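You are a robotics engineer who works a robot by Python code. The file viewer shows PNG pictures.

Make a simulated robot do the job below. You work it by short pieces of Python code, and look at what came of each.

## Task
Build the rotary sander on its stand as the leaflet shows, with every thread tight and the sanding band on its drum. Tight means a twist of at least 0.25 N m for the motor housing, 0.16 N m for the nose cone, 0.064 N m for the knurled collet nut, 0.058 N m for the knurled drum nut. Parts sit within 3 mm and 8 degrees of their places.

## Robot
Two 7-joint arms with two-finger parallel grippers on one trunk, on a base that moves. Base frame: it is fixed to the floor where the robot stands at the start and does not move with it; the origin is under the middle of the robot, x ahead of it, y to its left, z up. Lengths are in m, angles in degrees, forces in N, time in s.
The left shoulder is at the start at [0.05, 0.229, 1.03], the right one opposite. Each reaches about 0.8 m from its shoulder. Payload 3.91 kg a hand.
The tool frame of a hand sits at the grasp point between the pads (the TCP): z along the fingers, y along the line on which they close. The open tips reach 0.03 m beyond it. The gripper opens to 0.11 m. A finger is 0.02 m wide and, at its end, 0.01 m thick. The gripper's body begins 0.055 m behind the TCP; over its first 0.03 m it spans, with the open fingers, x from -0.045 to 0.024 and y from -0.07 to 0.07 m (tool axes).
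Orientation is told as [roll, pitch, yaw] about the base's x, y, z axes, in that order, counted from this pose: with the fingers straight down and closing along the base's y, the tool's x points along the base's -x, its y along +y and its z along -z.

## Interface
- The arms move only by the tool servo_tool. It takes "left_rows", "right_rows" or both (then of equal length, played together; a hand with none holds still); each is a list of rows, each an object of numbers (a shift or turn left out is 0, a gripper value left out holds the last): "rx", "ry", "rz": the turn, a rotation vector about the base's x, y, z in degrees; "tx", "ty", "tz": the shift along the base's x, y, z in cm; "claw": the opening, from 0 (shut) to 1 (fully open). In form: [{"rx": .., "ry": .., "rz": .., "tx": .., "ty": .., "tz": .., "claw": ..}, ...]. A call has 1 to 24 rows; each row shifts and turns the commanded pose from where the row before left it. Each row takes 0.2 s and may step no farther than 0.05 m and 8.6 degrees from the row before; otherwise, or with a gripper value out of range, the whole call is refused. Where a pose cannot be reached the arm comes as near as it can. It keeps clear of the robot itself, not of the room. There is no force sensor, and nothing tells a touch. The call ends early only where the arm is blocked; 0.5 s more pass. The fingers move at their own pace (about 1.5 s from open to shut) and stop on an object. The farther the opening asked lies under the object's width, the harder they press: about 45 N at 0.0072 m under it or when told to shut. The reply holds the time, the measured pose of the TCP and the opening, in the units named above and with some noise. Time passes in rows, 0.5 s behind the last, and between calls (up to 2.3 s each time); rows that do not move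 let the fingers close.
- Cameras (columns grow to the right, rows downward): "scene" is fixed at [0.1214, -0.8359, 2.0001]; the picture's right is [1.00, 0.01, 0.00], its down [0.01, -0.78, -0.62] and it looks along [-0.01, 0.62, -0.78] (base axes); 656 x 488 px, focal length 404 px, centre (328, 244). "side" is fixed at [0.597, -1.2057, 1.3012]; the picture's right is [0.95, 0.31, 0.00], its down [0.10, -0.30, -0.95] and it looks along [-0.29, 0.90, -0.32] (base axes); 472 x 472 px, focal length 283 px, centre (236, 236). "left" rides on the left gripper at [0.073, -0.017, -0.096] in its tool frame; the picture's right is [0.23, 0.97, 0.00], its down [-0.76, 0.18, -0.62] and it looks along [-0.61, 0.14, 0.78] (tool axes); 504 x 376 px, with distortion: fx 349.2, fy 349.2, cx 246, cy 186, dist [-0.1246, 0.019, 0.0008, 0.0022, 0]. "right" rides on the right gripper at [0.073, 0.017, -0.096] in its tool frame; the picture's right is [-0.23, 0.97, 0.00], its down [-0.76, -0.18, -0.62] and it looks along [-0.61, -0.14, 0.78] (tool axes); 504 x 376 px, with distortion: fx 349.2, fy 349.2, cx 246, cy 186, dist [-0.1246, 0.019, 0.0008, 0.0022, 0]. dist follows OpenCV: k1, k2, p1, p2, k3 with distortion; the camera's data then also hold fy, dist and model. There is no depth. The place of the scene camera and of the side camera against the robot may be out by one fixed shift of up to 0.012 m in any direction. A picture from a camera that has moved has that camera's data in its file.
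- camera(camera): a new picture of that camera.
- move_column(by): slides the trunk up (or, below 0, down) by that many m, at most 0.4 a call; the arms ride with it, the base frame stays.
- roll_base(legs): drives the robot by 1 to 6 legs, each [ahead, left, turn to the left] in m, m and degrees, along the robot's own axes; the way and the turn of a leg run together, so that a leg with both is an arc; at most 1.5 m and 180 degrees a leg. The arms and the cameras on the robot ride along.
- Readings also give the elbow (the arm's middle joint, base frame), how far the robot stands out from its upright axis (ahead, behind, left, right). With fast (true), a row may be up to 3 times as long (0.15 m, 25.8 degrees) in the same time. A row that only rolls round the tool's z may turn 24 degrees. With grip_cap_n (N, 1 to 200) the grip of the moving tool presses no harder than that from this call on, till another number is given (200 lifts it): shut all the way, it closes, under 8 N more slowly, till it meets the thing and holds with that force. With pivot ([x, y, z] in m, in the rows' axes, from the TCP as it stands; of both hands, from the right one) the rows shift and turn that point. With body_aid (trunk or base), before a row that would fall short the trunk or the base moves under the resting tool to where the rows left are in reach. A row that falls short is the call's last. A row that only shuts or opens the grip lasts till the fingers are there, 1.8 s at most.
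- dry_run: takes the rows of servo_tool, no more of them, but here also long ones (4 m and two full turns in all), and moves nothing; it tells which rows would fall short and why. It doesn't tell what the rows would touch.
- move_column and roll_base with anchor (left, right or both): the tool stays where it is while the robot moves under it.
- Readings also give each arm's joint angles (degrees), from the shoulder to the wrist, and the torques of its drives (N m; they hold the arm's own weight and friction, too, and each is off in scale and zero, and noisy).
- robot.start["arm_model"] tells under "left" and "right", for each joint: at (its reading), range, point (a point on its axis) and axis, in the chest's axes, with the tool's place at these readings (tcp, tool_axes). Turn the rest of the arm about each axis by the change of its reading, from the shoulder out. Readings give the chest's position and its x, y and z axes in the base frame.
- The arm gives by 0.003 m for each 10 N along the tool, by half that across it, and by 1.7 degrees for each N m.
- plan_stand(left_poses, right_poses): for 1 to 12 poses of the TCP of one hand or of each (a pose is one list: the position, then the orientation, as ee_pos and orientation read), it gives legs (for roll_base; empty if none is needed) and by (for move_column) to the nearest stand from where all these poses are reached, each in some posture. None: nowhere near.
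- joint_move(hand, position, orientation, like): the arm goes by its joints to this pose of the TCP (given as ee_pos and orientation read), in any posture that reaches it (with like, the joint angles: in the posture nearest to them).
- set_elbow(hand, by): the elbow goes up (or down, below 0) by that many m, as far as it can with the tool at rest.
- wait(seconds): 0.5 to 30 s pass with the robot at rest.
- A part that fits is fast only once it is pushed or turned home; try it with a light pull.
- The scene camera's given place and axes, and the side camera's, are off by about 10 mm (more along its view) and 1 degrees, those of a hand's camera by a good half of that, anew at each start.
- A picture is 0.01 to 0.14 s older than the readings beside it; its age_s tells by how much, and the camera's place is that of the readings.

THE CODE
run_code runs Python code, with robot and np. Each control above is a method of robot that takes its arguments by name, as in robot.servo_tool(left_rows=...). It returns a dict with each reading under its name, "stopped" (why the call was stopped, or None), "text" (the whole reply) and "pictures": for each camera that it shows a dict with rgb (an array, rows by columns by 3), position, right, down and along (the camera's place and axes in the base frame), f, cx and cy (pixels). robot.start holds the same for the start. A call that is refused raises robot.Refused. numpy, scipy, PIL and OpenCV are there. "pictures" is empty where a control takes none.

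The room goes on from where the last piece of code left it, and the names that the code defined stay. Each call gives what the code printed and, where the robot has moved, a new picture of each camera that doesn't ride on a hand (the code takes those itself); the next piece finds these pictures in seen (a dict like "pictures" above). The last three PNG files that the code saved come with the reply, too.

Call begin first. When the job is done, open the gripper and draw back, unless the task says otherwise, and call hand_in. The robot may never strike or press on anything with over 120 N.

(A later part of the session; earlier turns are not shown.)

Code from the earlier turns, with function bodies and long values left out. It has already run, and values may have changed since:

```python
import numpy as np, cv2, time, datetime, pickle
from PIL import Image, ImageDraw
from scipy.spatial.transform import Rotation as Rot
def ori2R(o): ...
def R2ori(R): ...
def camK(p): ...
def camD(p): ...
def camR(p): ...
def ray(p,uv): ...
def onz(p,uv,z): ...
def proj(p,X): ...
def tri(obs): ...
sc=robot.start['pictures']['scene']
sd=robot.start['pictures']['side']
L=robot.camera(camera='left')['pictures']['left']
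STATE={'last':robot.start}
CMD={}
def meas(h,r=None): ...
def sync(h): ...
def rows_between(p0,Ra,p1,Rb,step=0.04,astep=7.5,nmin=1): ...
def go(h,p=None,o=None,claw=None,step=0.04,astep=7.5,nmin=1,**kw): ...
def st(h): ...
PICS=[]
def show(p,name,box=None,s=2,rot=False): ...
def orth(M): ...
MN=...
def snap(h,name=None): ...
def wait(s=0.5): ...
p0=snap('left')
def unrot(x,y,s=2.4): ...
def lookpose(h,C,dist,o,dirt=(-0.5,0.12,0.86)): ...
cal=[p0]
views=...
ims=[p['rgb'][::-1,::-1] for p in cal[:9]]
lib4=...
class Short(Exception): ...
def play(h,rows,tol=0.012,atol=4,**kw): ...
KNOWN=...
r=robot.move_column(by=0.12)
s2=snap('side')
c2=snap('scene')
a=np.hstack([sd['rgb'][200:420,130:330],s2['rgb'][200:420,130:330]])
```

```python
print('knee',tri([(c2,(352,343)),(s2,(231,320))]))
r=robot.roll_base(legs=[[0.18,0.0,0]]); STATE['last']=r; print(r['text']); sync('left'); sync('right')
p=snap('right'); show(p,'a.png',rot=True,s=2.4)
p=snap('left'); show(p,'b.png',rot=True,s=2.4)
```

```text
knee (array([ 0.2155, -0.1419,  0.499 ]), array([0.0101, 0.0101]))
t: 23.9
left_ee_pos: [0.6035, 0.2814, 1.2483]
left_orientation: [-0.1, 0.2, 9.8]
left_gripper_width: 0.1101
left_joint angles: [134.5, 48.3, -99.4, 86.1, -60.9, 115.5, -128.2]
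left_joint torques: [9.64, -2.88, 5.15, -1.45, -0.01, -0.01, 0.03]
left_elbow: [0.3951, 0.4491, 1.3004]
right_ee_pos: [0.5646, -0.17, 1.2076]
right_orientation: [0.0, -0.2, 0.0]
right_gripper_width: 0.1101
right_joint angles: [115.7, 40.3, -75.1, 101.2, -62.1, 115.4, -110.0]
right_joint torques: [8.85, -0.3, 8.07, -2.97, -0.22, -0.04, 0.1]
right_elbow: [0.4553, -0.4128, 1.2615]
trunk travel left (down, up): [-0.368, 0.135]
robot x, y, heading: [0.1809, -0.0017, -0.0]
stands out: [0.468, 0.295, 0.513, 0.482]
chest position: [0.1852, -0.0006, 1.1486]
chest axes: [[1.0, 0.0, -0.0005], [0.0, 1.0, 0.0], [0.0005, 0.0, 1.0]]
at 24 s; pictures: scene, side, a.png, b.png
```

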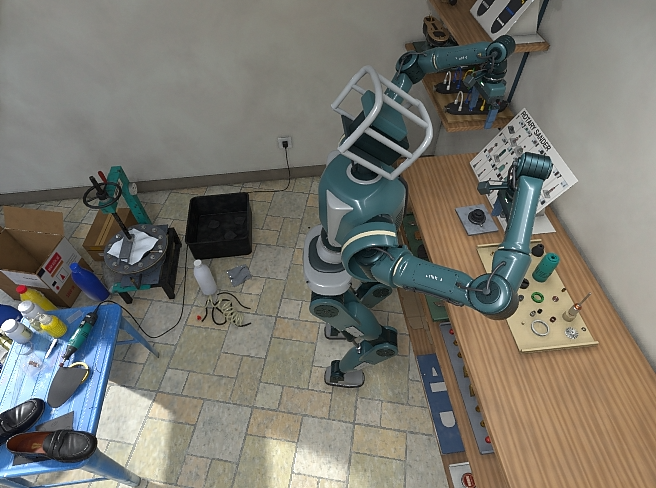

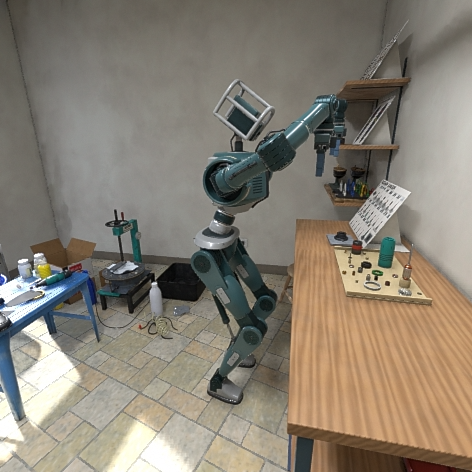

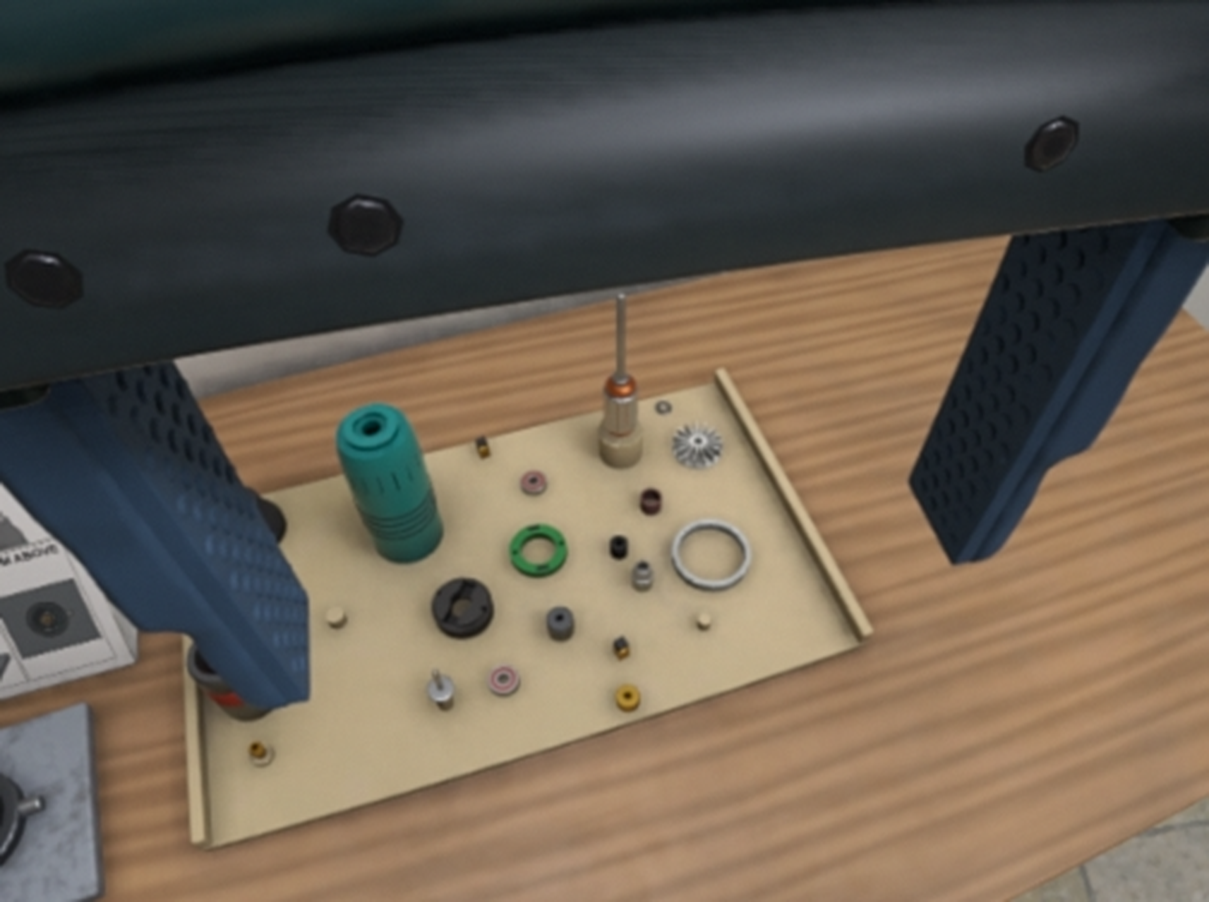

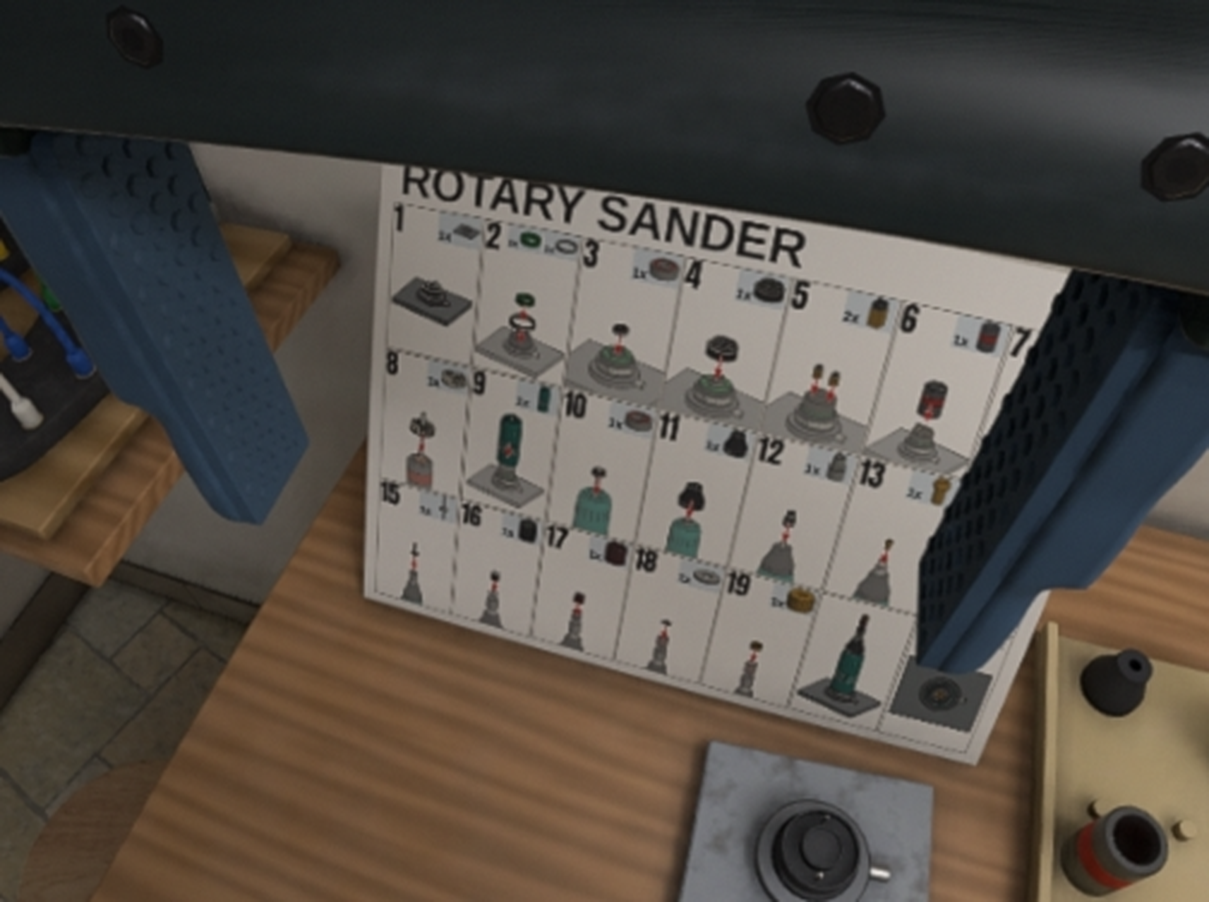

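```python
lib5=r'''
from scipy.optimize import least_squares
MC={h:(MN[h][0].copy(),MN[h][1].copy()) for h in MN}
def fix(p,mc=None):
    if p['cam'] not in MC: return p
    m=mc or MC[p['cam']]; t,R=p['tcp']; q=dict(p); q['position']=t+R@m[0]; M=R@m[1]
    q['right'],q['down'],q['along']=M[:,0],M[:,1],M[:,2]; return q
def gmask(h):
    m=np.full((376,504),255,np.uint8)
    if h=='left':
        polys=[[(0,250),(504,316),(504,376),(0,376)],[(0,150),(100,90),(126,94),(126,150),(62,265),(0,265)],[(370,195),(390,152),(412,152),(504,240),(504,330),(420,318)]]
    else:
        polys=[[(0,278),(504,208),(504,376),(0,376)],[(0,235),(86,136),(108,136),(130,175),(84,280),(0,290)],[(370,78),(400,76),(504,145),(504,230),(425,230),(370,130)]]
    for q in polys: cv2.fillPoly(m,[np.array(q,np.int32)],0)
    return cv2.erode(m,np.ones((9,9),np.uint8))
def feats(p,up=2):
    g=cv2.cvtColor(p['rgb'],cv2.COLOR_RGB2GRAY); g=cv2.resize(g,None,fx=up,fy=up,interpolation=cv2.INTER_CUBIC)
    m=cv2.resize(gmask(p['cam']),None,fx=up,fy=up,interpolation=cv2.INTER_NEAREST)
    k,d=cv2.SIFT_create(contrastThreshold=0.02,enable_precise_upscale=True).detectAndCompute(g,m)
    return (np.array([x.pt for x in k])+0.5)/up-0.5,d
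def und(p,uv): return cv2.undistortPointsIter(np.array(uv,float).reshape(-1,1,2),camK(p),camD(p),None,None,(3,50,1e-9))[:,0]
'''
open('lib5.py','w').write(lib5); exec(lib5)
calL=cal+[PICS[-1]]
F=[feats(p) for p in calL]
bf=cv2.BFMatcher()
pairs=[]
for i in range(len(calL)):
    for j in range(i+1,len(calL)):
        m=[a for a,b in bf.knnMatch(F[i][1],F[j][1],k=2) if a.distance<0.75*b.distance]
        if len(m)<15: continue
        a=und(calL[i],F[i][0][[x.queryIdx for x in m]]); b=und(calL[j],F[j][0][[x.trainIdx for x in m]])
        H,inl=cv2.findHomography(a,b,cv2.RANSAC,1.0/349); inl=inl.ravel()>0
        if inl.sum()>=15: pairs.append((i,j,a[inl],b[inl]))
print(len(pairs),sum(len(x[2]) for x in pairs))
def res(x,h='left'):
    mc=(MN[h][0]+x[:3],Rot.from_rotvec(x[3:6]).as_matrix()@MN[h][1])
    n=np.array([-1,x[6],x[7]]); d=x[8]
    out=[]
    P=[(p['tcp'][0]+p['tcp'][1]@mc[0],p['tcp'][1]@mc[1]) for p in calL]
    for i,j,a,b in pairs:
        D=np.c_[a,np.ones(len(a))]@P[i][1].T; s=(d-n@P[i][0])/(D@n); X=P[i][0]+D*s[:,None]
        Y=(X-P[j][0])@P[j][1]; out.append(((Y[:,:2]/Y[:,2:])-b).ravel()*349)
    return np.concatenate(out)
x0=np.array([0,0,0,0,0,0,-0.16,0.75,-0.815-0.16*0.335+0.75*0.975])
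s=least_squares(res,x0,loss='soft_l1',x_scale=0.01)
print(s.x,np.degrees(s.x[3:6]),np.std(res(s.x)),np.sqrt(np.diag(np.linalg.inv(s.jac.T@s.jac)))*1000)
k=0
for i,j,a,b in pairs:
    e=res(s.x)[k:k+2*len(a)].reshape(-1,2);k+=2*len(a); print((i,j),len(a),e.mean(0).round(2),e.std(0).round(2),end=' | ')
```

```text
45 16373
[ 0.001  -0.0066  0.0058  0.0058 -0.005  -0.0056 -0.1099  0.5785 -0.3064] [ 0.3314 -0.2862 -0.3207] 0.5535181643353693 [0.0851 0.0849 0.0617 0.1745 0.1925 0.1473 0.3258 0.4197 0.4045]
(0, 1) 378 [ 0.06 -0.17] [0.3  0.29] | (0, 2) 408 [ 0.54 -0.39] [0.32 0.32] | (0, 3) 587 [-0.07 -0.18] [0.47 0.37] | (0, 4) 513 [ 0.14 -1.34] [0.24 0.31] | (0, 5) 415 [ 0.07 -0.33] [0.26 0.28] | (0, 6) 495 [ 0.12 -0.73] [0.33 0.31] | (0, 7) 479 [-0.19 -0.09] [0.27 0.26] | (0, 8) 345 [-0.16 -0.28] [0.45 0.39] | (0, 9) 350 [ 0.16 -0.18] [0.29 0.31] | (1, 2) 855 [ 0.47 -0.26] [0.27 0.25] | (1, 3) 391 [-0.3  -0.03] [0.42 0.3 ] | (1, 4) 258 [ 0.1  -1.26] [0.32 0.31] | (1, 5) 409 [ 0.14 -0.19] [0.31 0.41] | (1, 6) 348 [ 0.04 -0.61] [0.3  0.29] | (1, 7) 383 [-0.18  0.06] [0.36 0.34] | (1, 8) 228 [-0.32 -0.17] [0.33 0.35] | (1, 9) 244 [ 0.12 -0.15] [0.3 0.3] | (2, 3) 403 [-0.85  0.23] [0.41 0.3 ] | (2, 4) 265 [-0.3  -0.87] [0.37 0.36] | (2, 5) 413 [-0.23  0.3 ] [0.33 0.42] | (2, 6) 353 [-0.48 -0.43] [0.31 0.27] | (2, 7) 408 [-0.66  0.33] [0.45 0.34] | (2, 8) 211 [-0.69  0.13] [0.29 0.34] | (2, 9) 220 [-0.25 -0.03] [0.26 0.29] | (3, 4) 401 [ 0.18 -1.15] [0.39 0.38] | (3, 5) 404 [ 0.19 -0.22] [0.36 0.38] | (3, 6) 405 [ 0.19 -0.55] [0.34 0.29] | (3, 7) 385 [-0.   0.1] [0.43 0.38] | (3, 8) 310 [-0.02 -0.06] [0.3  0.36] | (3, 9) 284 [ 0.23 -0.08] [0.27 0.31] | (4, 5) 318 [0.05 1.08] [0.3  0.38] | (4, 6) 471 [-0.46  0.51] [0.26 0.28] | (4, 7) 356 [-0.66  1.23] [0.29 0.3 ] | (4, 8) 299 [-0.47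  0.9 ] [0.33 0.3 ] | (4, 9) 249 [-0.1   0.76] [0.35 0.4 ] | (5, 6) 358 [-0.16 -0.51] [0.33 0.38] | (5, 7) 316 [-0.36  0.17] [0.34 0.3 ] | (5, 8) 278 [-0.31  0.04] [0.38 0.37] | (5, 9) 220 [-0.    0.01] [0.27 0.35] | (6, 7) 528 [-0.12  0.72] [0.35 0.29] | (6, 8) 401 [-0.16  0.4 ] [0.26 0.3 ] | (6, 9) 256 [0.16 0.34] [0.24 0.29] | (7, 8) 294 [-0.08 -0.26] [0.48 0.37] | (7, 9) 276 [ 0.24 -0.22] [0.28 0.31] | (8, 9) 205 [ 0.27 -0.04] [0.28 0.29] |
at 24 s; pictures: none, as the robot has not moved
```

```python
xl=s.x.copy()
MC['left']=(MN['left'][0]+xl[:3],Rot.from_rotvec(xl[3:6]).as_matrix()@MN['left'][1])
ln=np.array([-1,xl[6],xl[7]]); ld=xl[8]/np.linalg.norm(ln); ln/=np.linalg.norm(ln)
def onplane(p,uv,n,d):
    o,D=ray(p,uv); return o+D*(d-n@o)/(n@D)
TL=onplane(fix(p0),unrot(245,212),ln,ld); BL=onplane(fix(p0),unrot(158,836),ln,ld); BR=onplane(fix(calL[-1]),unrot(975,764),ln,ld)
print(TL,BL,BR)
lu=np.cross([0,0,1],ln); lu/=np.linalg.norm(lu); lv=np.cross(ln,lu); print(lu,lv,(BR-BL)@lu,(TL-BL)@lv)
HANDPTS=np.array([[x,y,z] for x,y,z in [(-0.01,0.067,0.03),(-0.01,-0.067,0.03),(0.01,0.067,0.03),(0.01,-0.067,0.03),(-0.045,0.07,-0.055),(-0.045,-0.07,-0.055),(0.09,0,-0.09)]])
def lookc(h,C,dist,o,px=(246,135)):
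    R=ori2R(o) if np.ndim(o)==1 else o
    d=MC[h][1]@np.array([(px[0]-246)/349,(px[1]-186)/349,1]); d=R@d/np.linalg.norm(d)
    return np.array(C)-dist*d-R@MC[h][0],R
plan=[]
for v,us in [(0.225,(0.085,0.2,0.315)),(0.135,(0.315,0.2,0.085)),(0.06,(0.085,0.2,0.315))]:
    for u in us:
        C_=BL+u*lu+v*lv
        t_,R_=lookc('left',C_,0.195,[0,-28,0],px=(246,160))
        W=t_+HANDPTS@R_.T
        print(t_,(W@ln-ld).min().round(3),W[:,2].min().round(3)); plan.append((t_,R_))
```

```text
[0.8748 0.5354 1.0843] [0.726  0.5167 0.8234] [0.7737 0.1004 0.8267]
[ 0.1093 -0.994   0.    ] [0.4955 0.0545 0.8669] 0.4190104456875808 0.300916747385441
[0.7842 0.4432 1.0655] 0.041 1.034
[0.7968 0.3289 1.0655] 0.041 1.034
[0.8093 0.2146 1.0655] 0.041 1.034
[0.7647 0.2097 0.9875] 0.041 0.956
[0.7522 0.324  0.9875] 0.041 0.956
[0.7396 0.4383 0.9875] 0.041 0.956
[0.7024 0.4342 0.9225] 0.041 0.891
[0.715  0.3199 0.9225] 0.041 0.891
[0.7276 0.2056 0.9225] 0.041 0.891
at 24 s; pictures: none, as the robot has not moved
```

```python
close=[]
for t_,R_ in plan:
    t_=t_.copy(); 
    if t_[2]<0.935: t_=t_+lv*0.015
    rows=rows_between(*CMD['left'],t_,R_)
    d=robot.dry_run(left_rows=rows)['text']
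    if 'every row' not in d: print(d); continue
    go('left',t_,R_); wait(0.5); st('left'); close.append(snap('left'))
def rect(p,u0,u1,v0,v1,mm=0.15):
    U,V=np.meshgrid(np.arange(u0,u1,mm/1000),np.arange(v1,v0,-mm/1000))
    X=BL+U.reshape(-1,1)*lu+V.reshape(-1,1)*lv
    uv=proj(fix(p),X).reshape(U.shape+(2,)).astype(np.float32)
    return cv2.remap(p['rgb'],uv[...,0],uv[...,1],cv2.INTER_LANCZOS4)
print(len(close))
for i,p in enumerate(close[:3]): show(p,'abc'[i]+'.png',box=(60,0,460,290),rot=True,s=3.5)
```

```text
left t 26.6 pos [0.7832 0.4446 1.0661] ori [-0.2, -28.1, 0.2] w 0.1101 err mm [-1.   1.4  0.6] deg [-0.2 -0.1  0.1] q [114.0, 59.1, -111.2, 72.8, -84.4, 65.8, -167.0]
left t 28.1 pos [0.7956 0.3276 1.0641] ori [-0.2, -28.1, 0.2] w 0.1101 err mm [-1.2 -1.3 -1.4] deg [-0.2 -0.1  0.1] q [113.8, 50.1, -111.5, 81.6, -89.1, 65.0, -148.0]
left t 29.6 pos [0.8107 0.2146 1.066 ] ori [-0.2, -28.1, 0.2] w 0.1101 err mm [ 1.4 -0.   0.5] deg [-0.2 -0.1  0.1] q [113.2, 35.4, -111.2, 79.7, -89.7, 65.6, -134.9]
left t 31.0 pos [0.7657 0.2091 0.99  ] ori [-0.2, -28.1, 0.2] w 0.1101 err mm [ 1.  -0.6  2.5] deg [-0.2 -0.1  0.1] q [109.3, 41.2, -115.4, 95.4, -100.9, 59.8, -121.2]
left t 32.6 pos [0.7551 0.3253 0.9893] ori [-0.2, -28.1, 0.2] w 0.1101 err mm [2.9 1.3 1.8] deg [-0.2 -0.1  0.1] q [111.6, 56.8, -117.5, 95.4, -97.6, 57.7, -138.2]
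left t 34.1 pos [0.7414 0.4388 0.9904] ori [-0.2, -28.1, 0.2] w 0.1101 err mm [1.8 0.5 2.9] deg [-0.2 -0.1  0.1] q [112.5, 67.9, -118.0, 88.0, -91.1, 56.8, -159.0]
left t 35.4 pos [0.7086 0.4348 0.9378] ori [-0.2, -28.1, 0.2] w 0.1101 err mm [-1.3 -0.3  2.3] deg [-0.2 -0.1  0.1] q [108.3, 73.2, -120.0, 95.9, -98.4, 51.3, -153.5]
left t 37.0 pos [0.7209 0.3187 0.9399] ori [-0.2, -28.1, 0.2] w 0.1101 err mm [-1.5 -2.   4.4] deg [-0.2 -0.1  0.1] q [108.6, 60.3, -120.8, 103.6, -106.4, 53.7, -129.9]
left t 38.6 pos [0.7323 0.2064 0.9351] ori [-0.2, -28.1, 0.2] w 0.1101 err mm [-2.7 -0.  -0.4] deg [-0.2 -0.1  0.1] q [104.1, 43.6, -117.1, 102.8, -111.0, 57.4, -112.0]
9
at 39 s; pictures: scene, side, a.png, b.png, c.png
```

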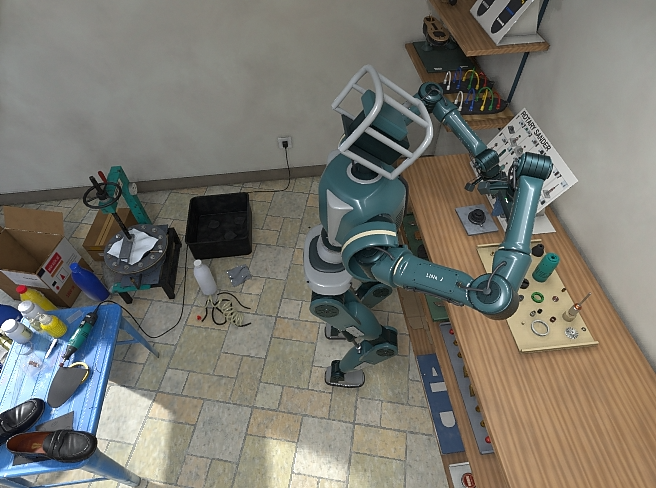

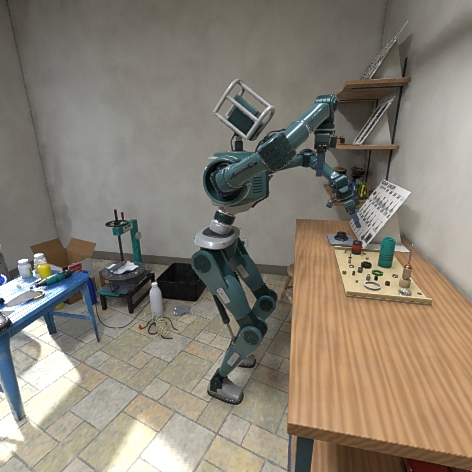

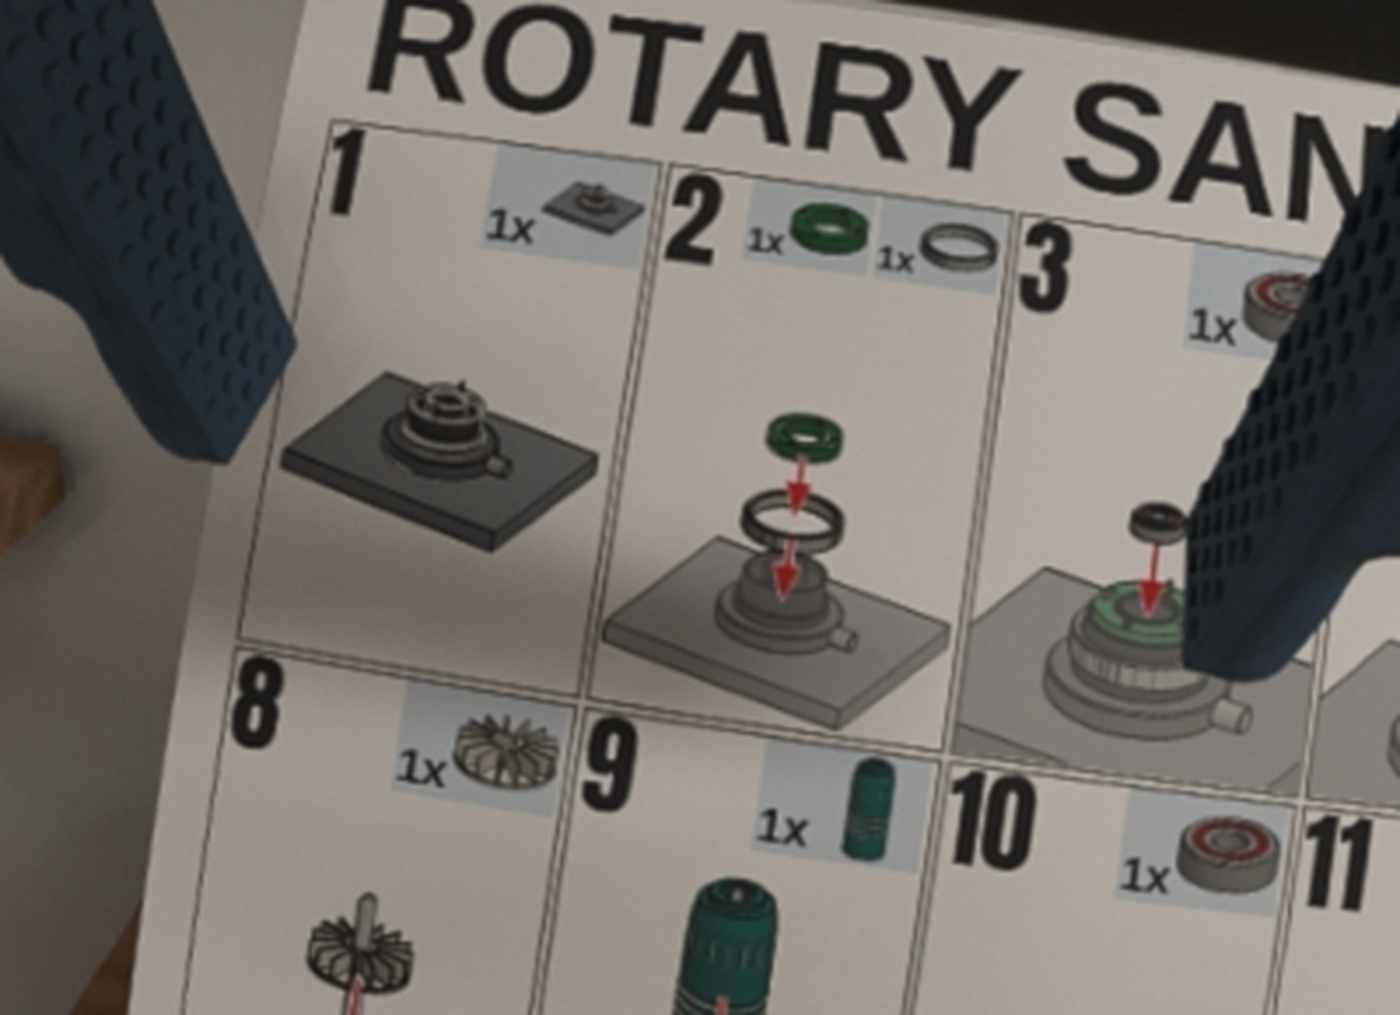

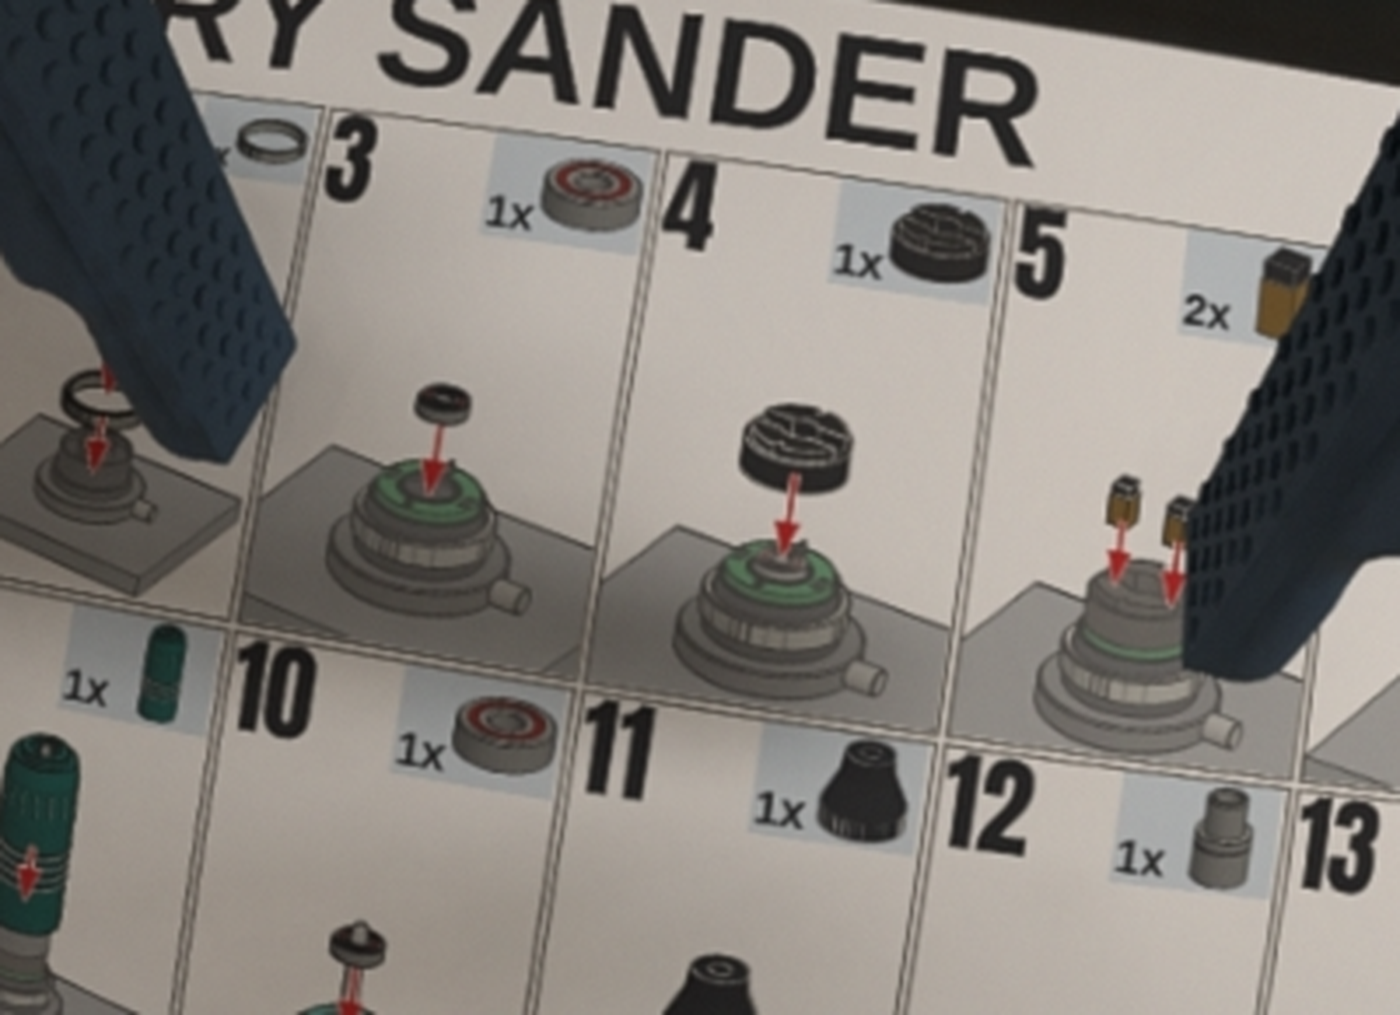

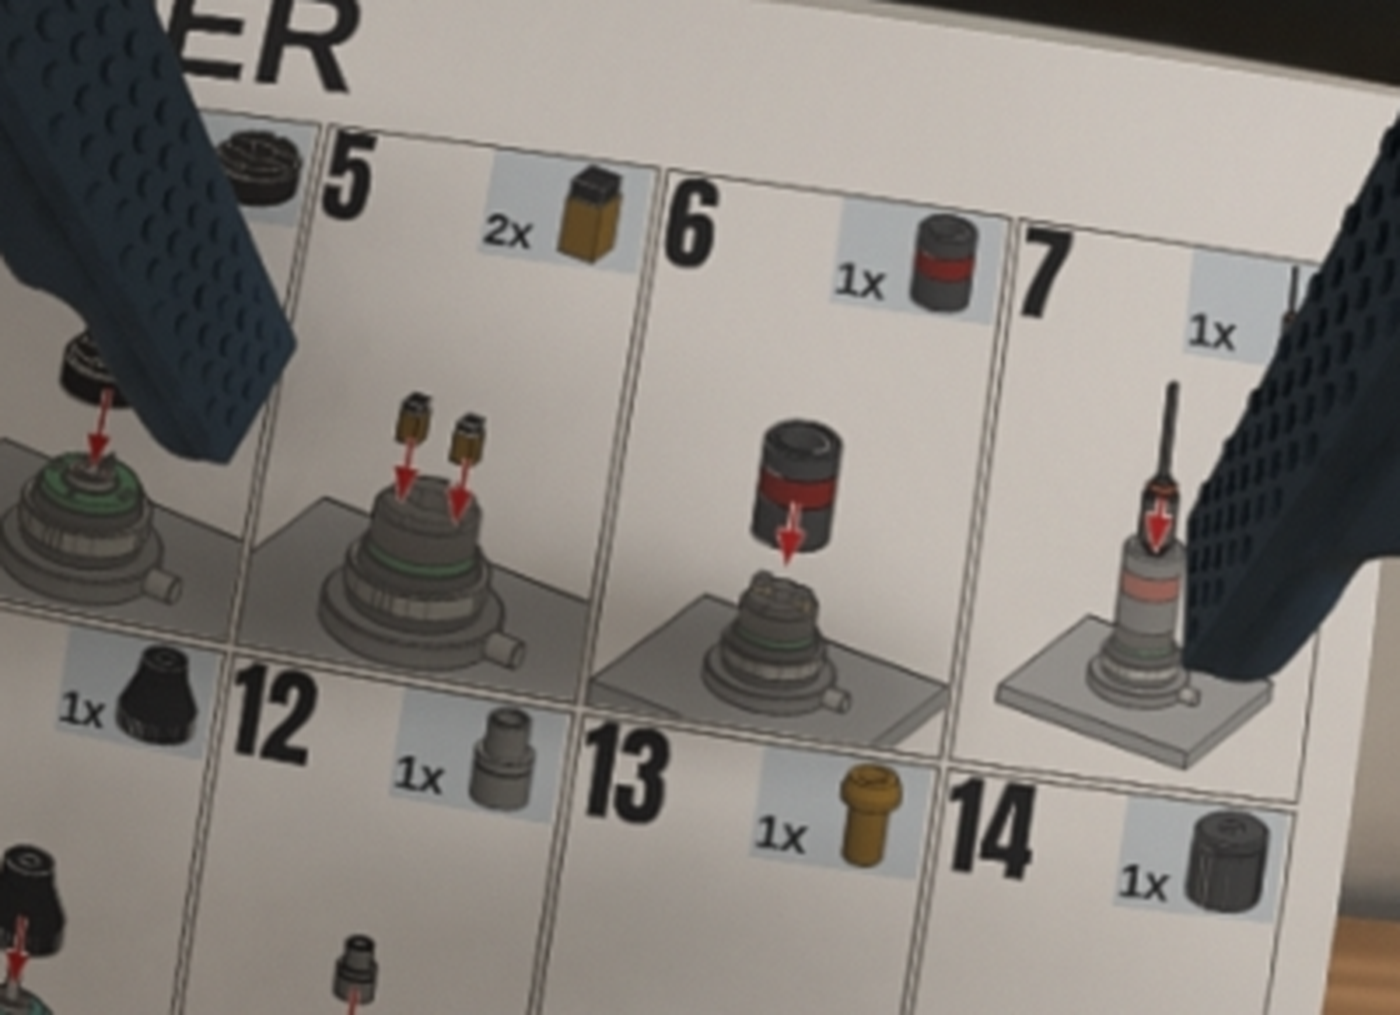

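```python
for i,p in enumerate(close[3:6][::-1]): show(p,'abc'[i]+'.png',box=(60,0,460,290),rot=True,s=3.2)
```

```text
at 39 s; pictures: a.png, b.png, c.png
```

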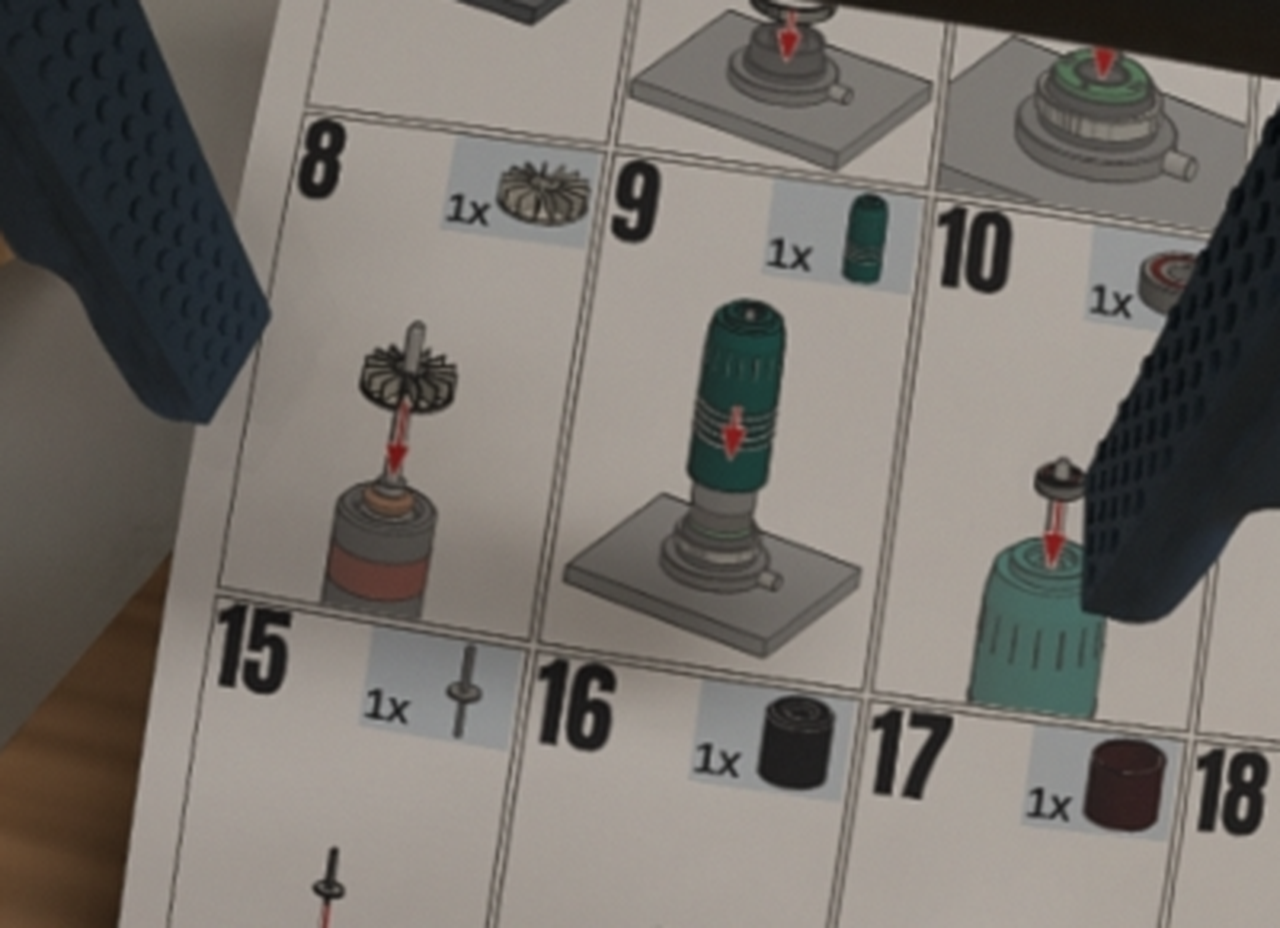

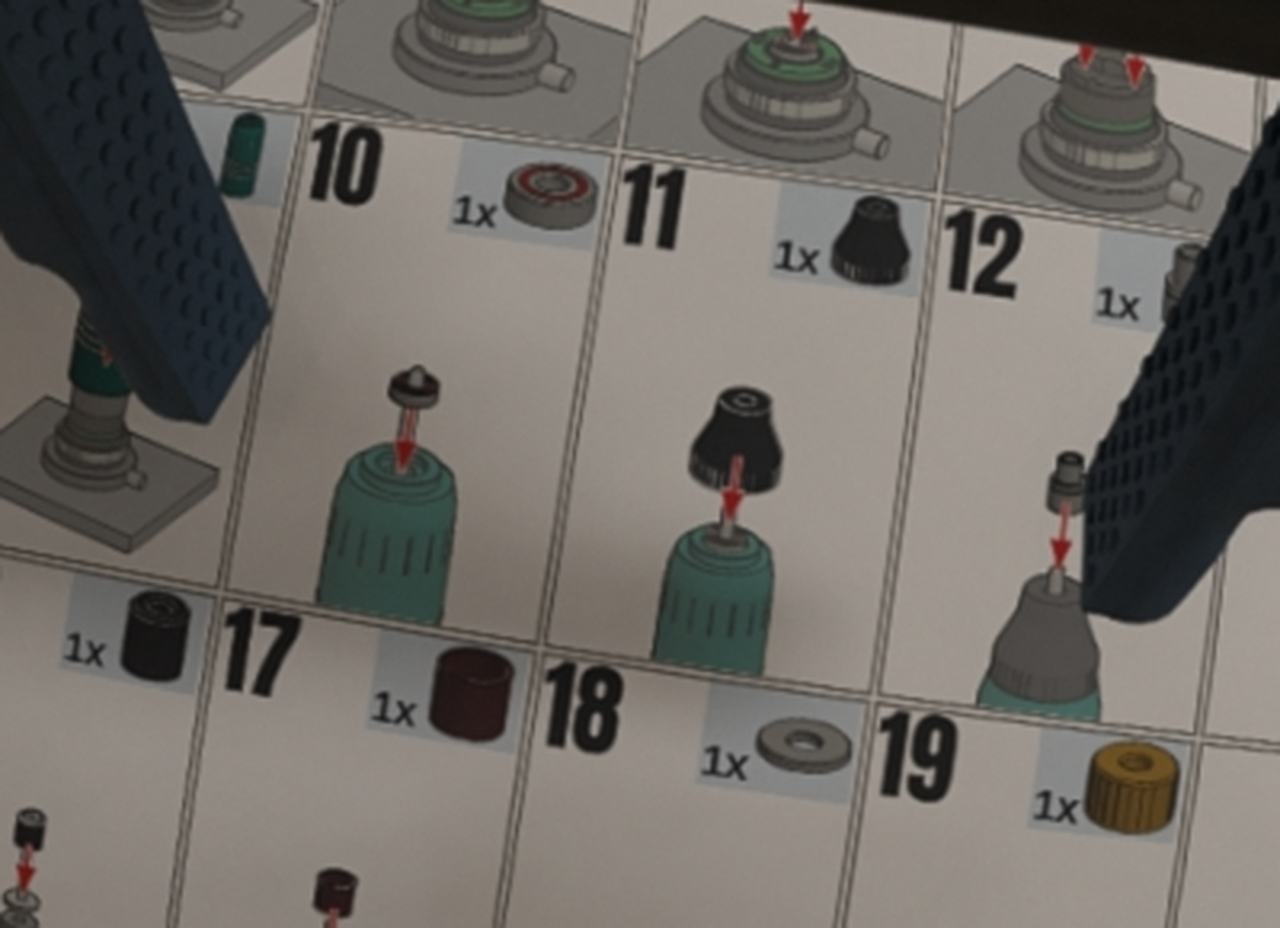

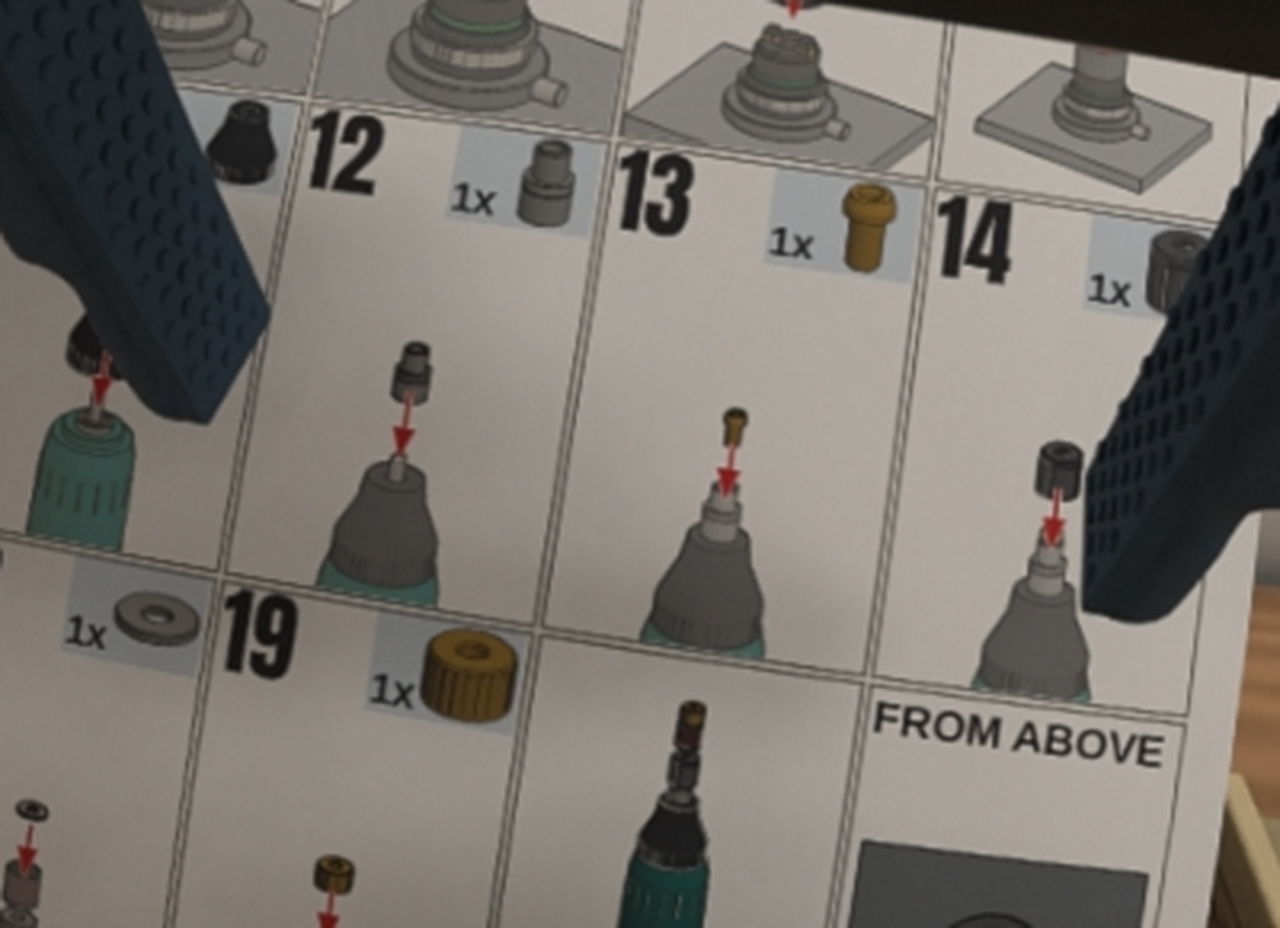

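```python
for i,p in enumerate(close[6:9]): show(p,'abc'[i]+'.png',box=(60,0,460,290),rot=True,s=3.2)
```

```text
at 39 s; pictures: a.png, b.png, c.png
```

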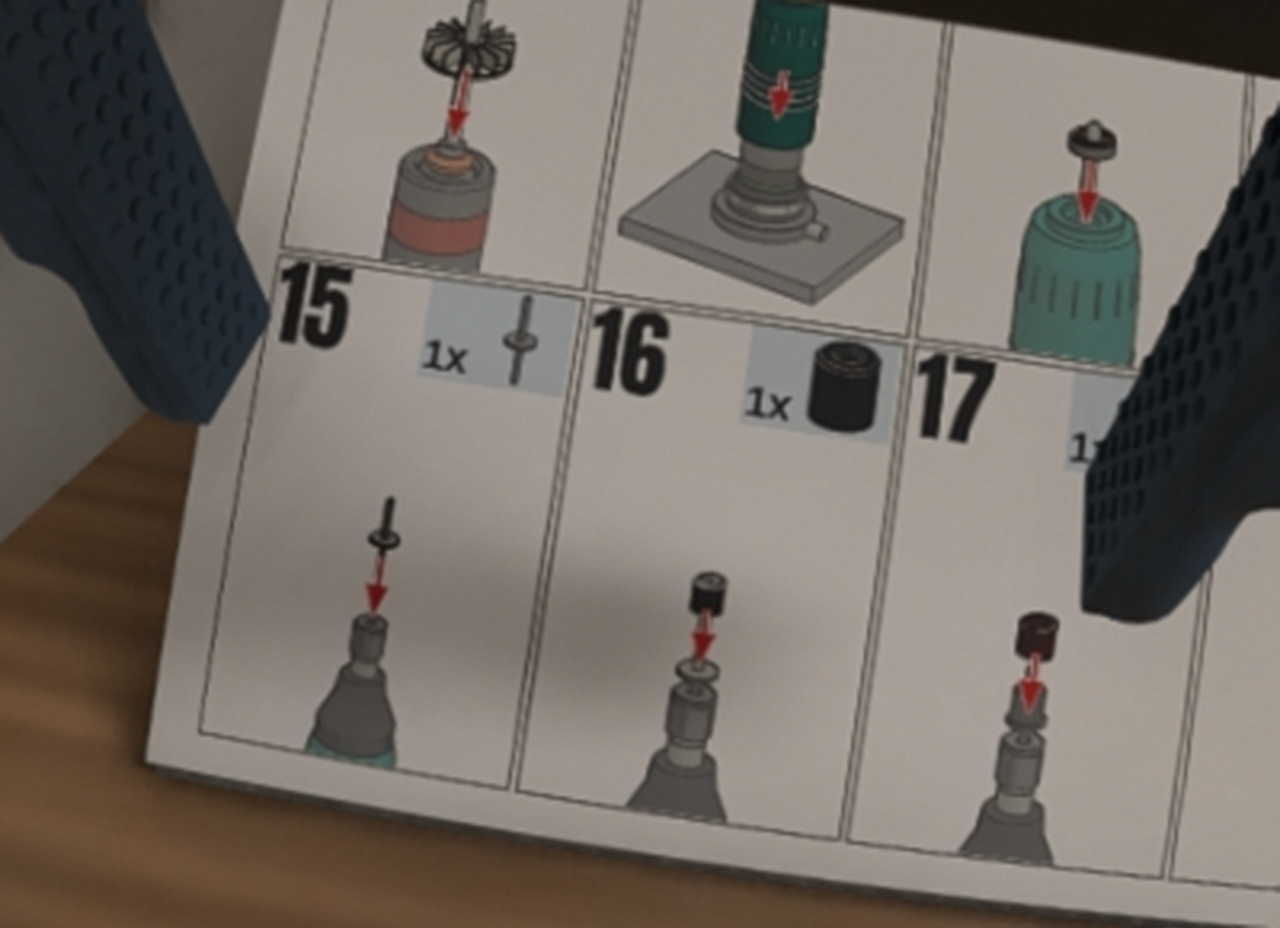

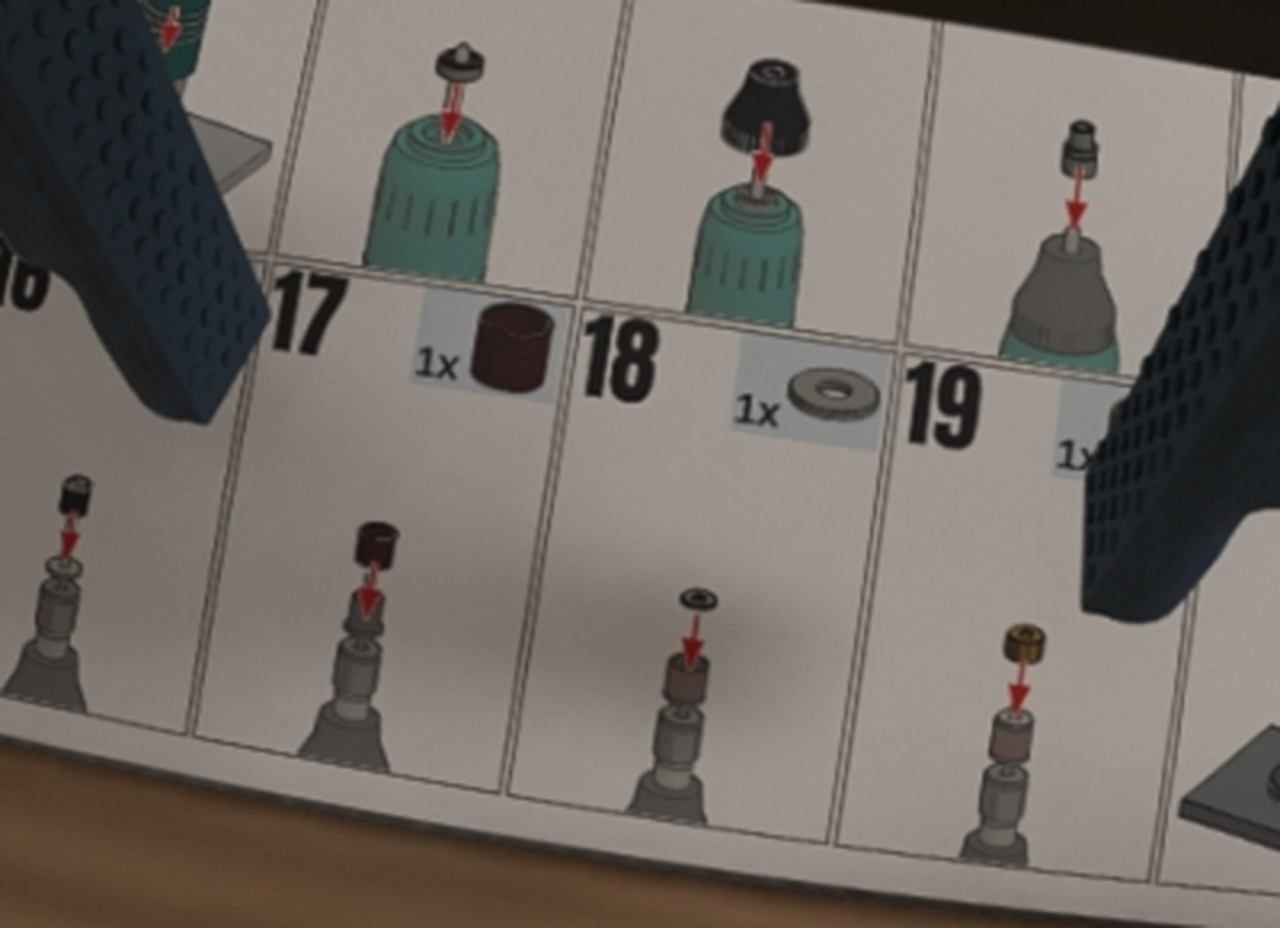

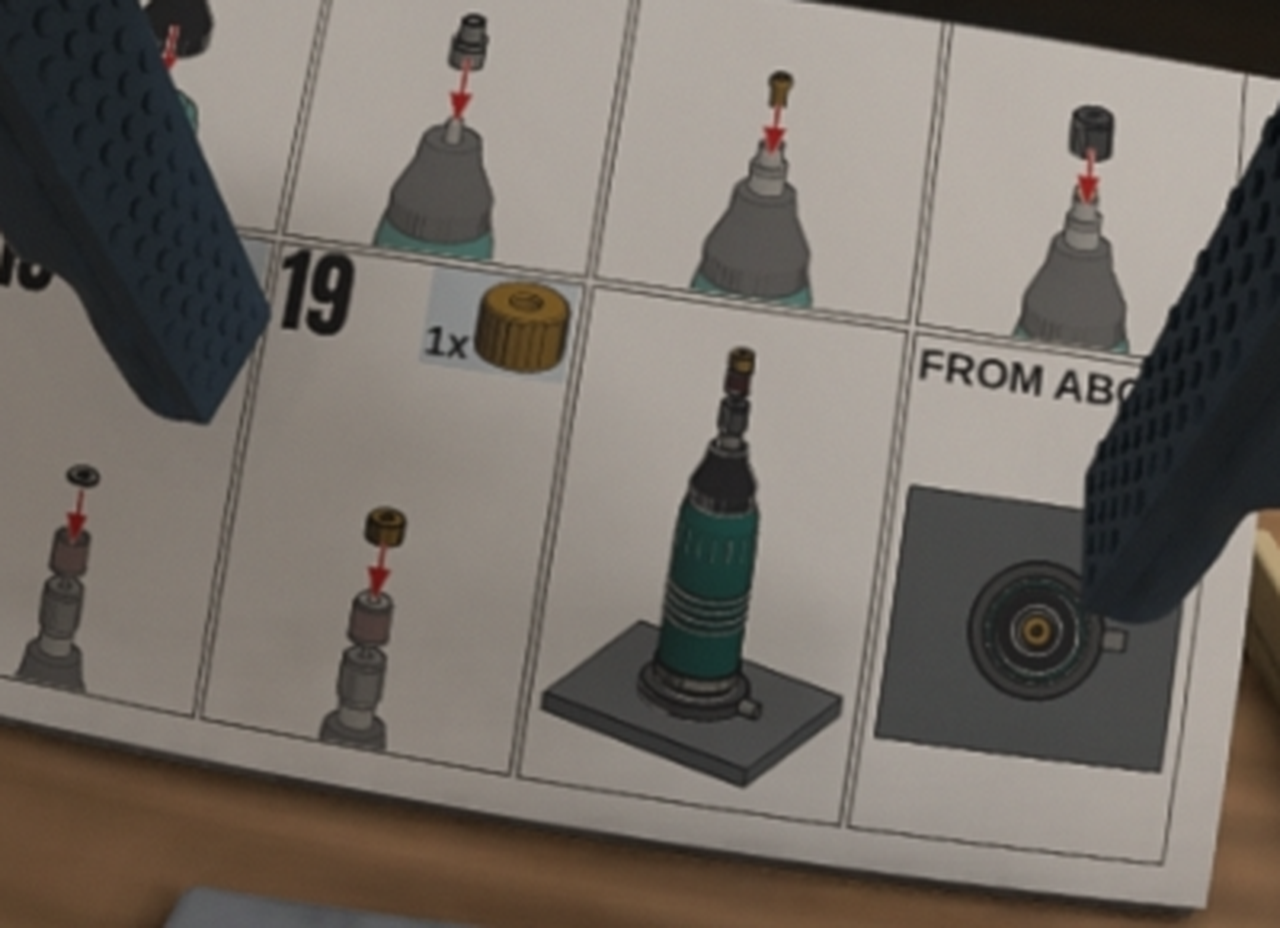

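```python
go('left',[0.68,0.22,1.0],[0,-15,0])
S0=tri([(fix(calL[-1]),unrot(820,840)),(fix({**L,'cam':'left','tcp':(np.array(L['position'])-camR(L)@MN['left'][1].T@MN['left'][0],camR(L)@MN['left'][1].T)}),(165,143))]); print(S0)
S=S0[0]
sv=[]
def safe_go(h,t_,R_,**kw):
    rows=rows_between(*CMD[h],t_,R_)
    d=robot.dry_run(**{h+'_rows':rows[:24]})['text']
    if 'every row' not in d: print(d); return False
    go(h,t_,R_,**kw); return True
for o_,px,dist in [([0,10,0],(246,110),0.175),([0,0,45],(246,130),0.18),([0,0,90],(246,130),0.18),([0,-20,10],(246,160),0.19)]:
    t_,R_=lookc('left',S,dist,o_,px=px)
    W=t_+HANDPTS@R_.T
    print(t_,(W@ln-ld).min().round(3),W[:,2].min().round(3))
```

```text
(array([0.6856, 0.1835, 0.8509]), array([0.0005, 0.0005]))
[0.6957 0.1898 0.917 ] 0.074 0.886
[0.6743 0.1775 0.9175] 0.065 0.888
[0.6819 0.1713 0.9175] 0.044 0.888
[0.6352 0.174  0.9033] 0.117 0.872
at 40 s; pictures: scene, side
```

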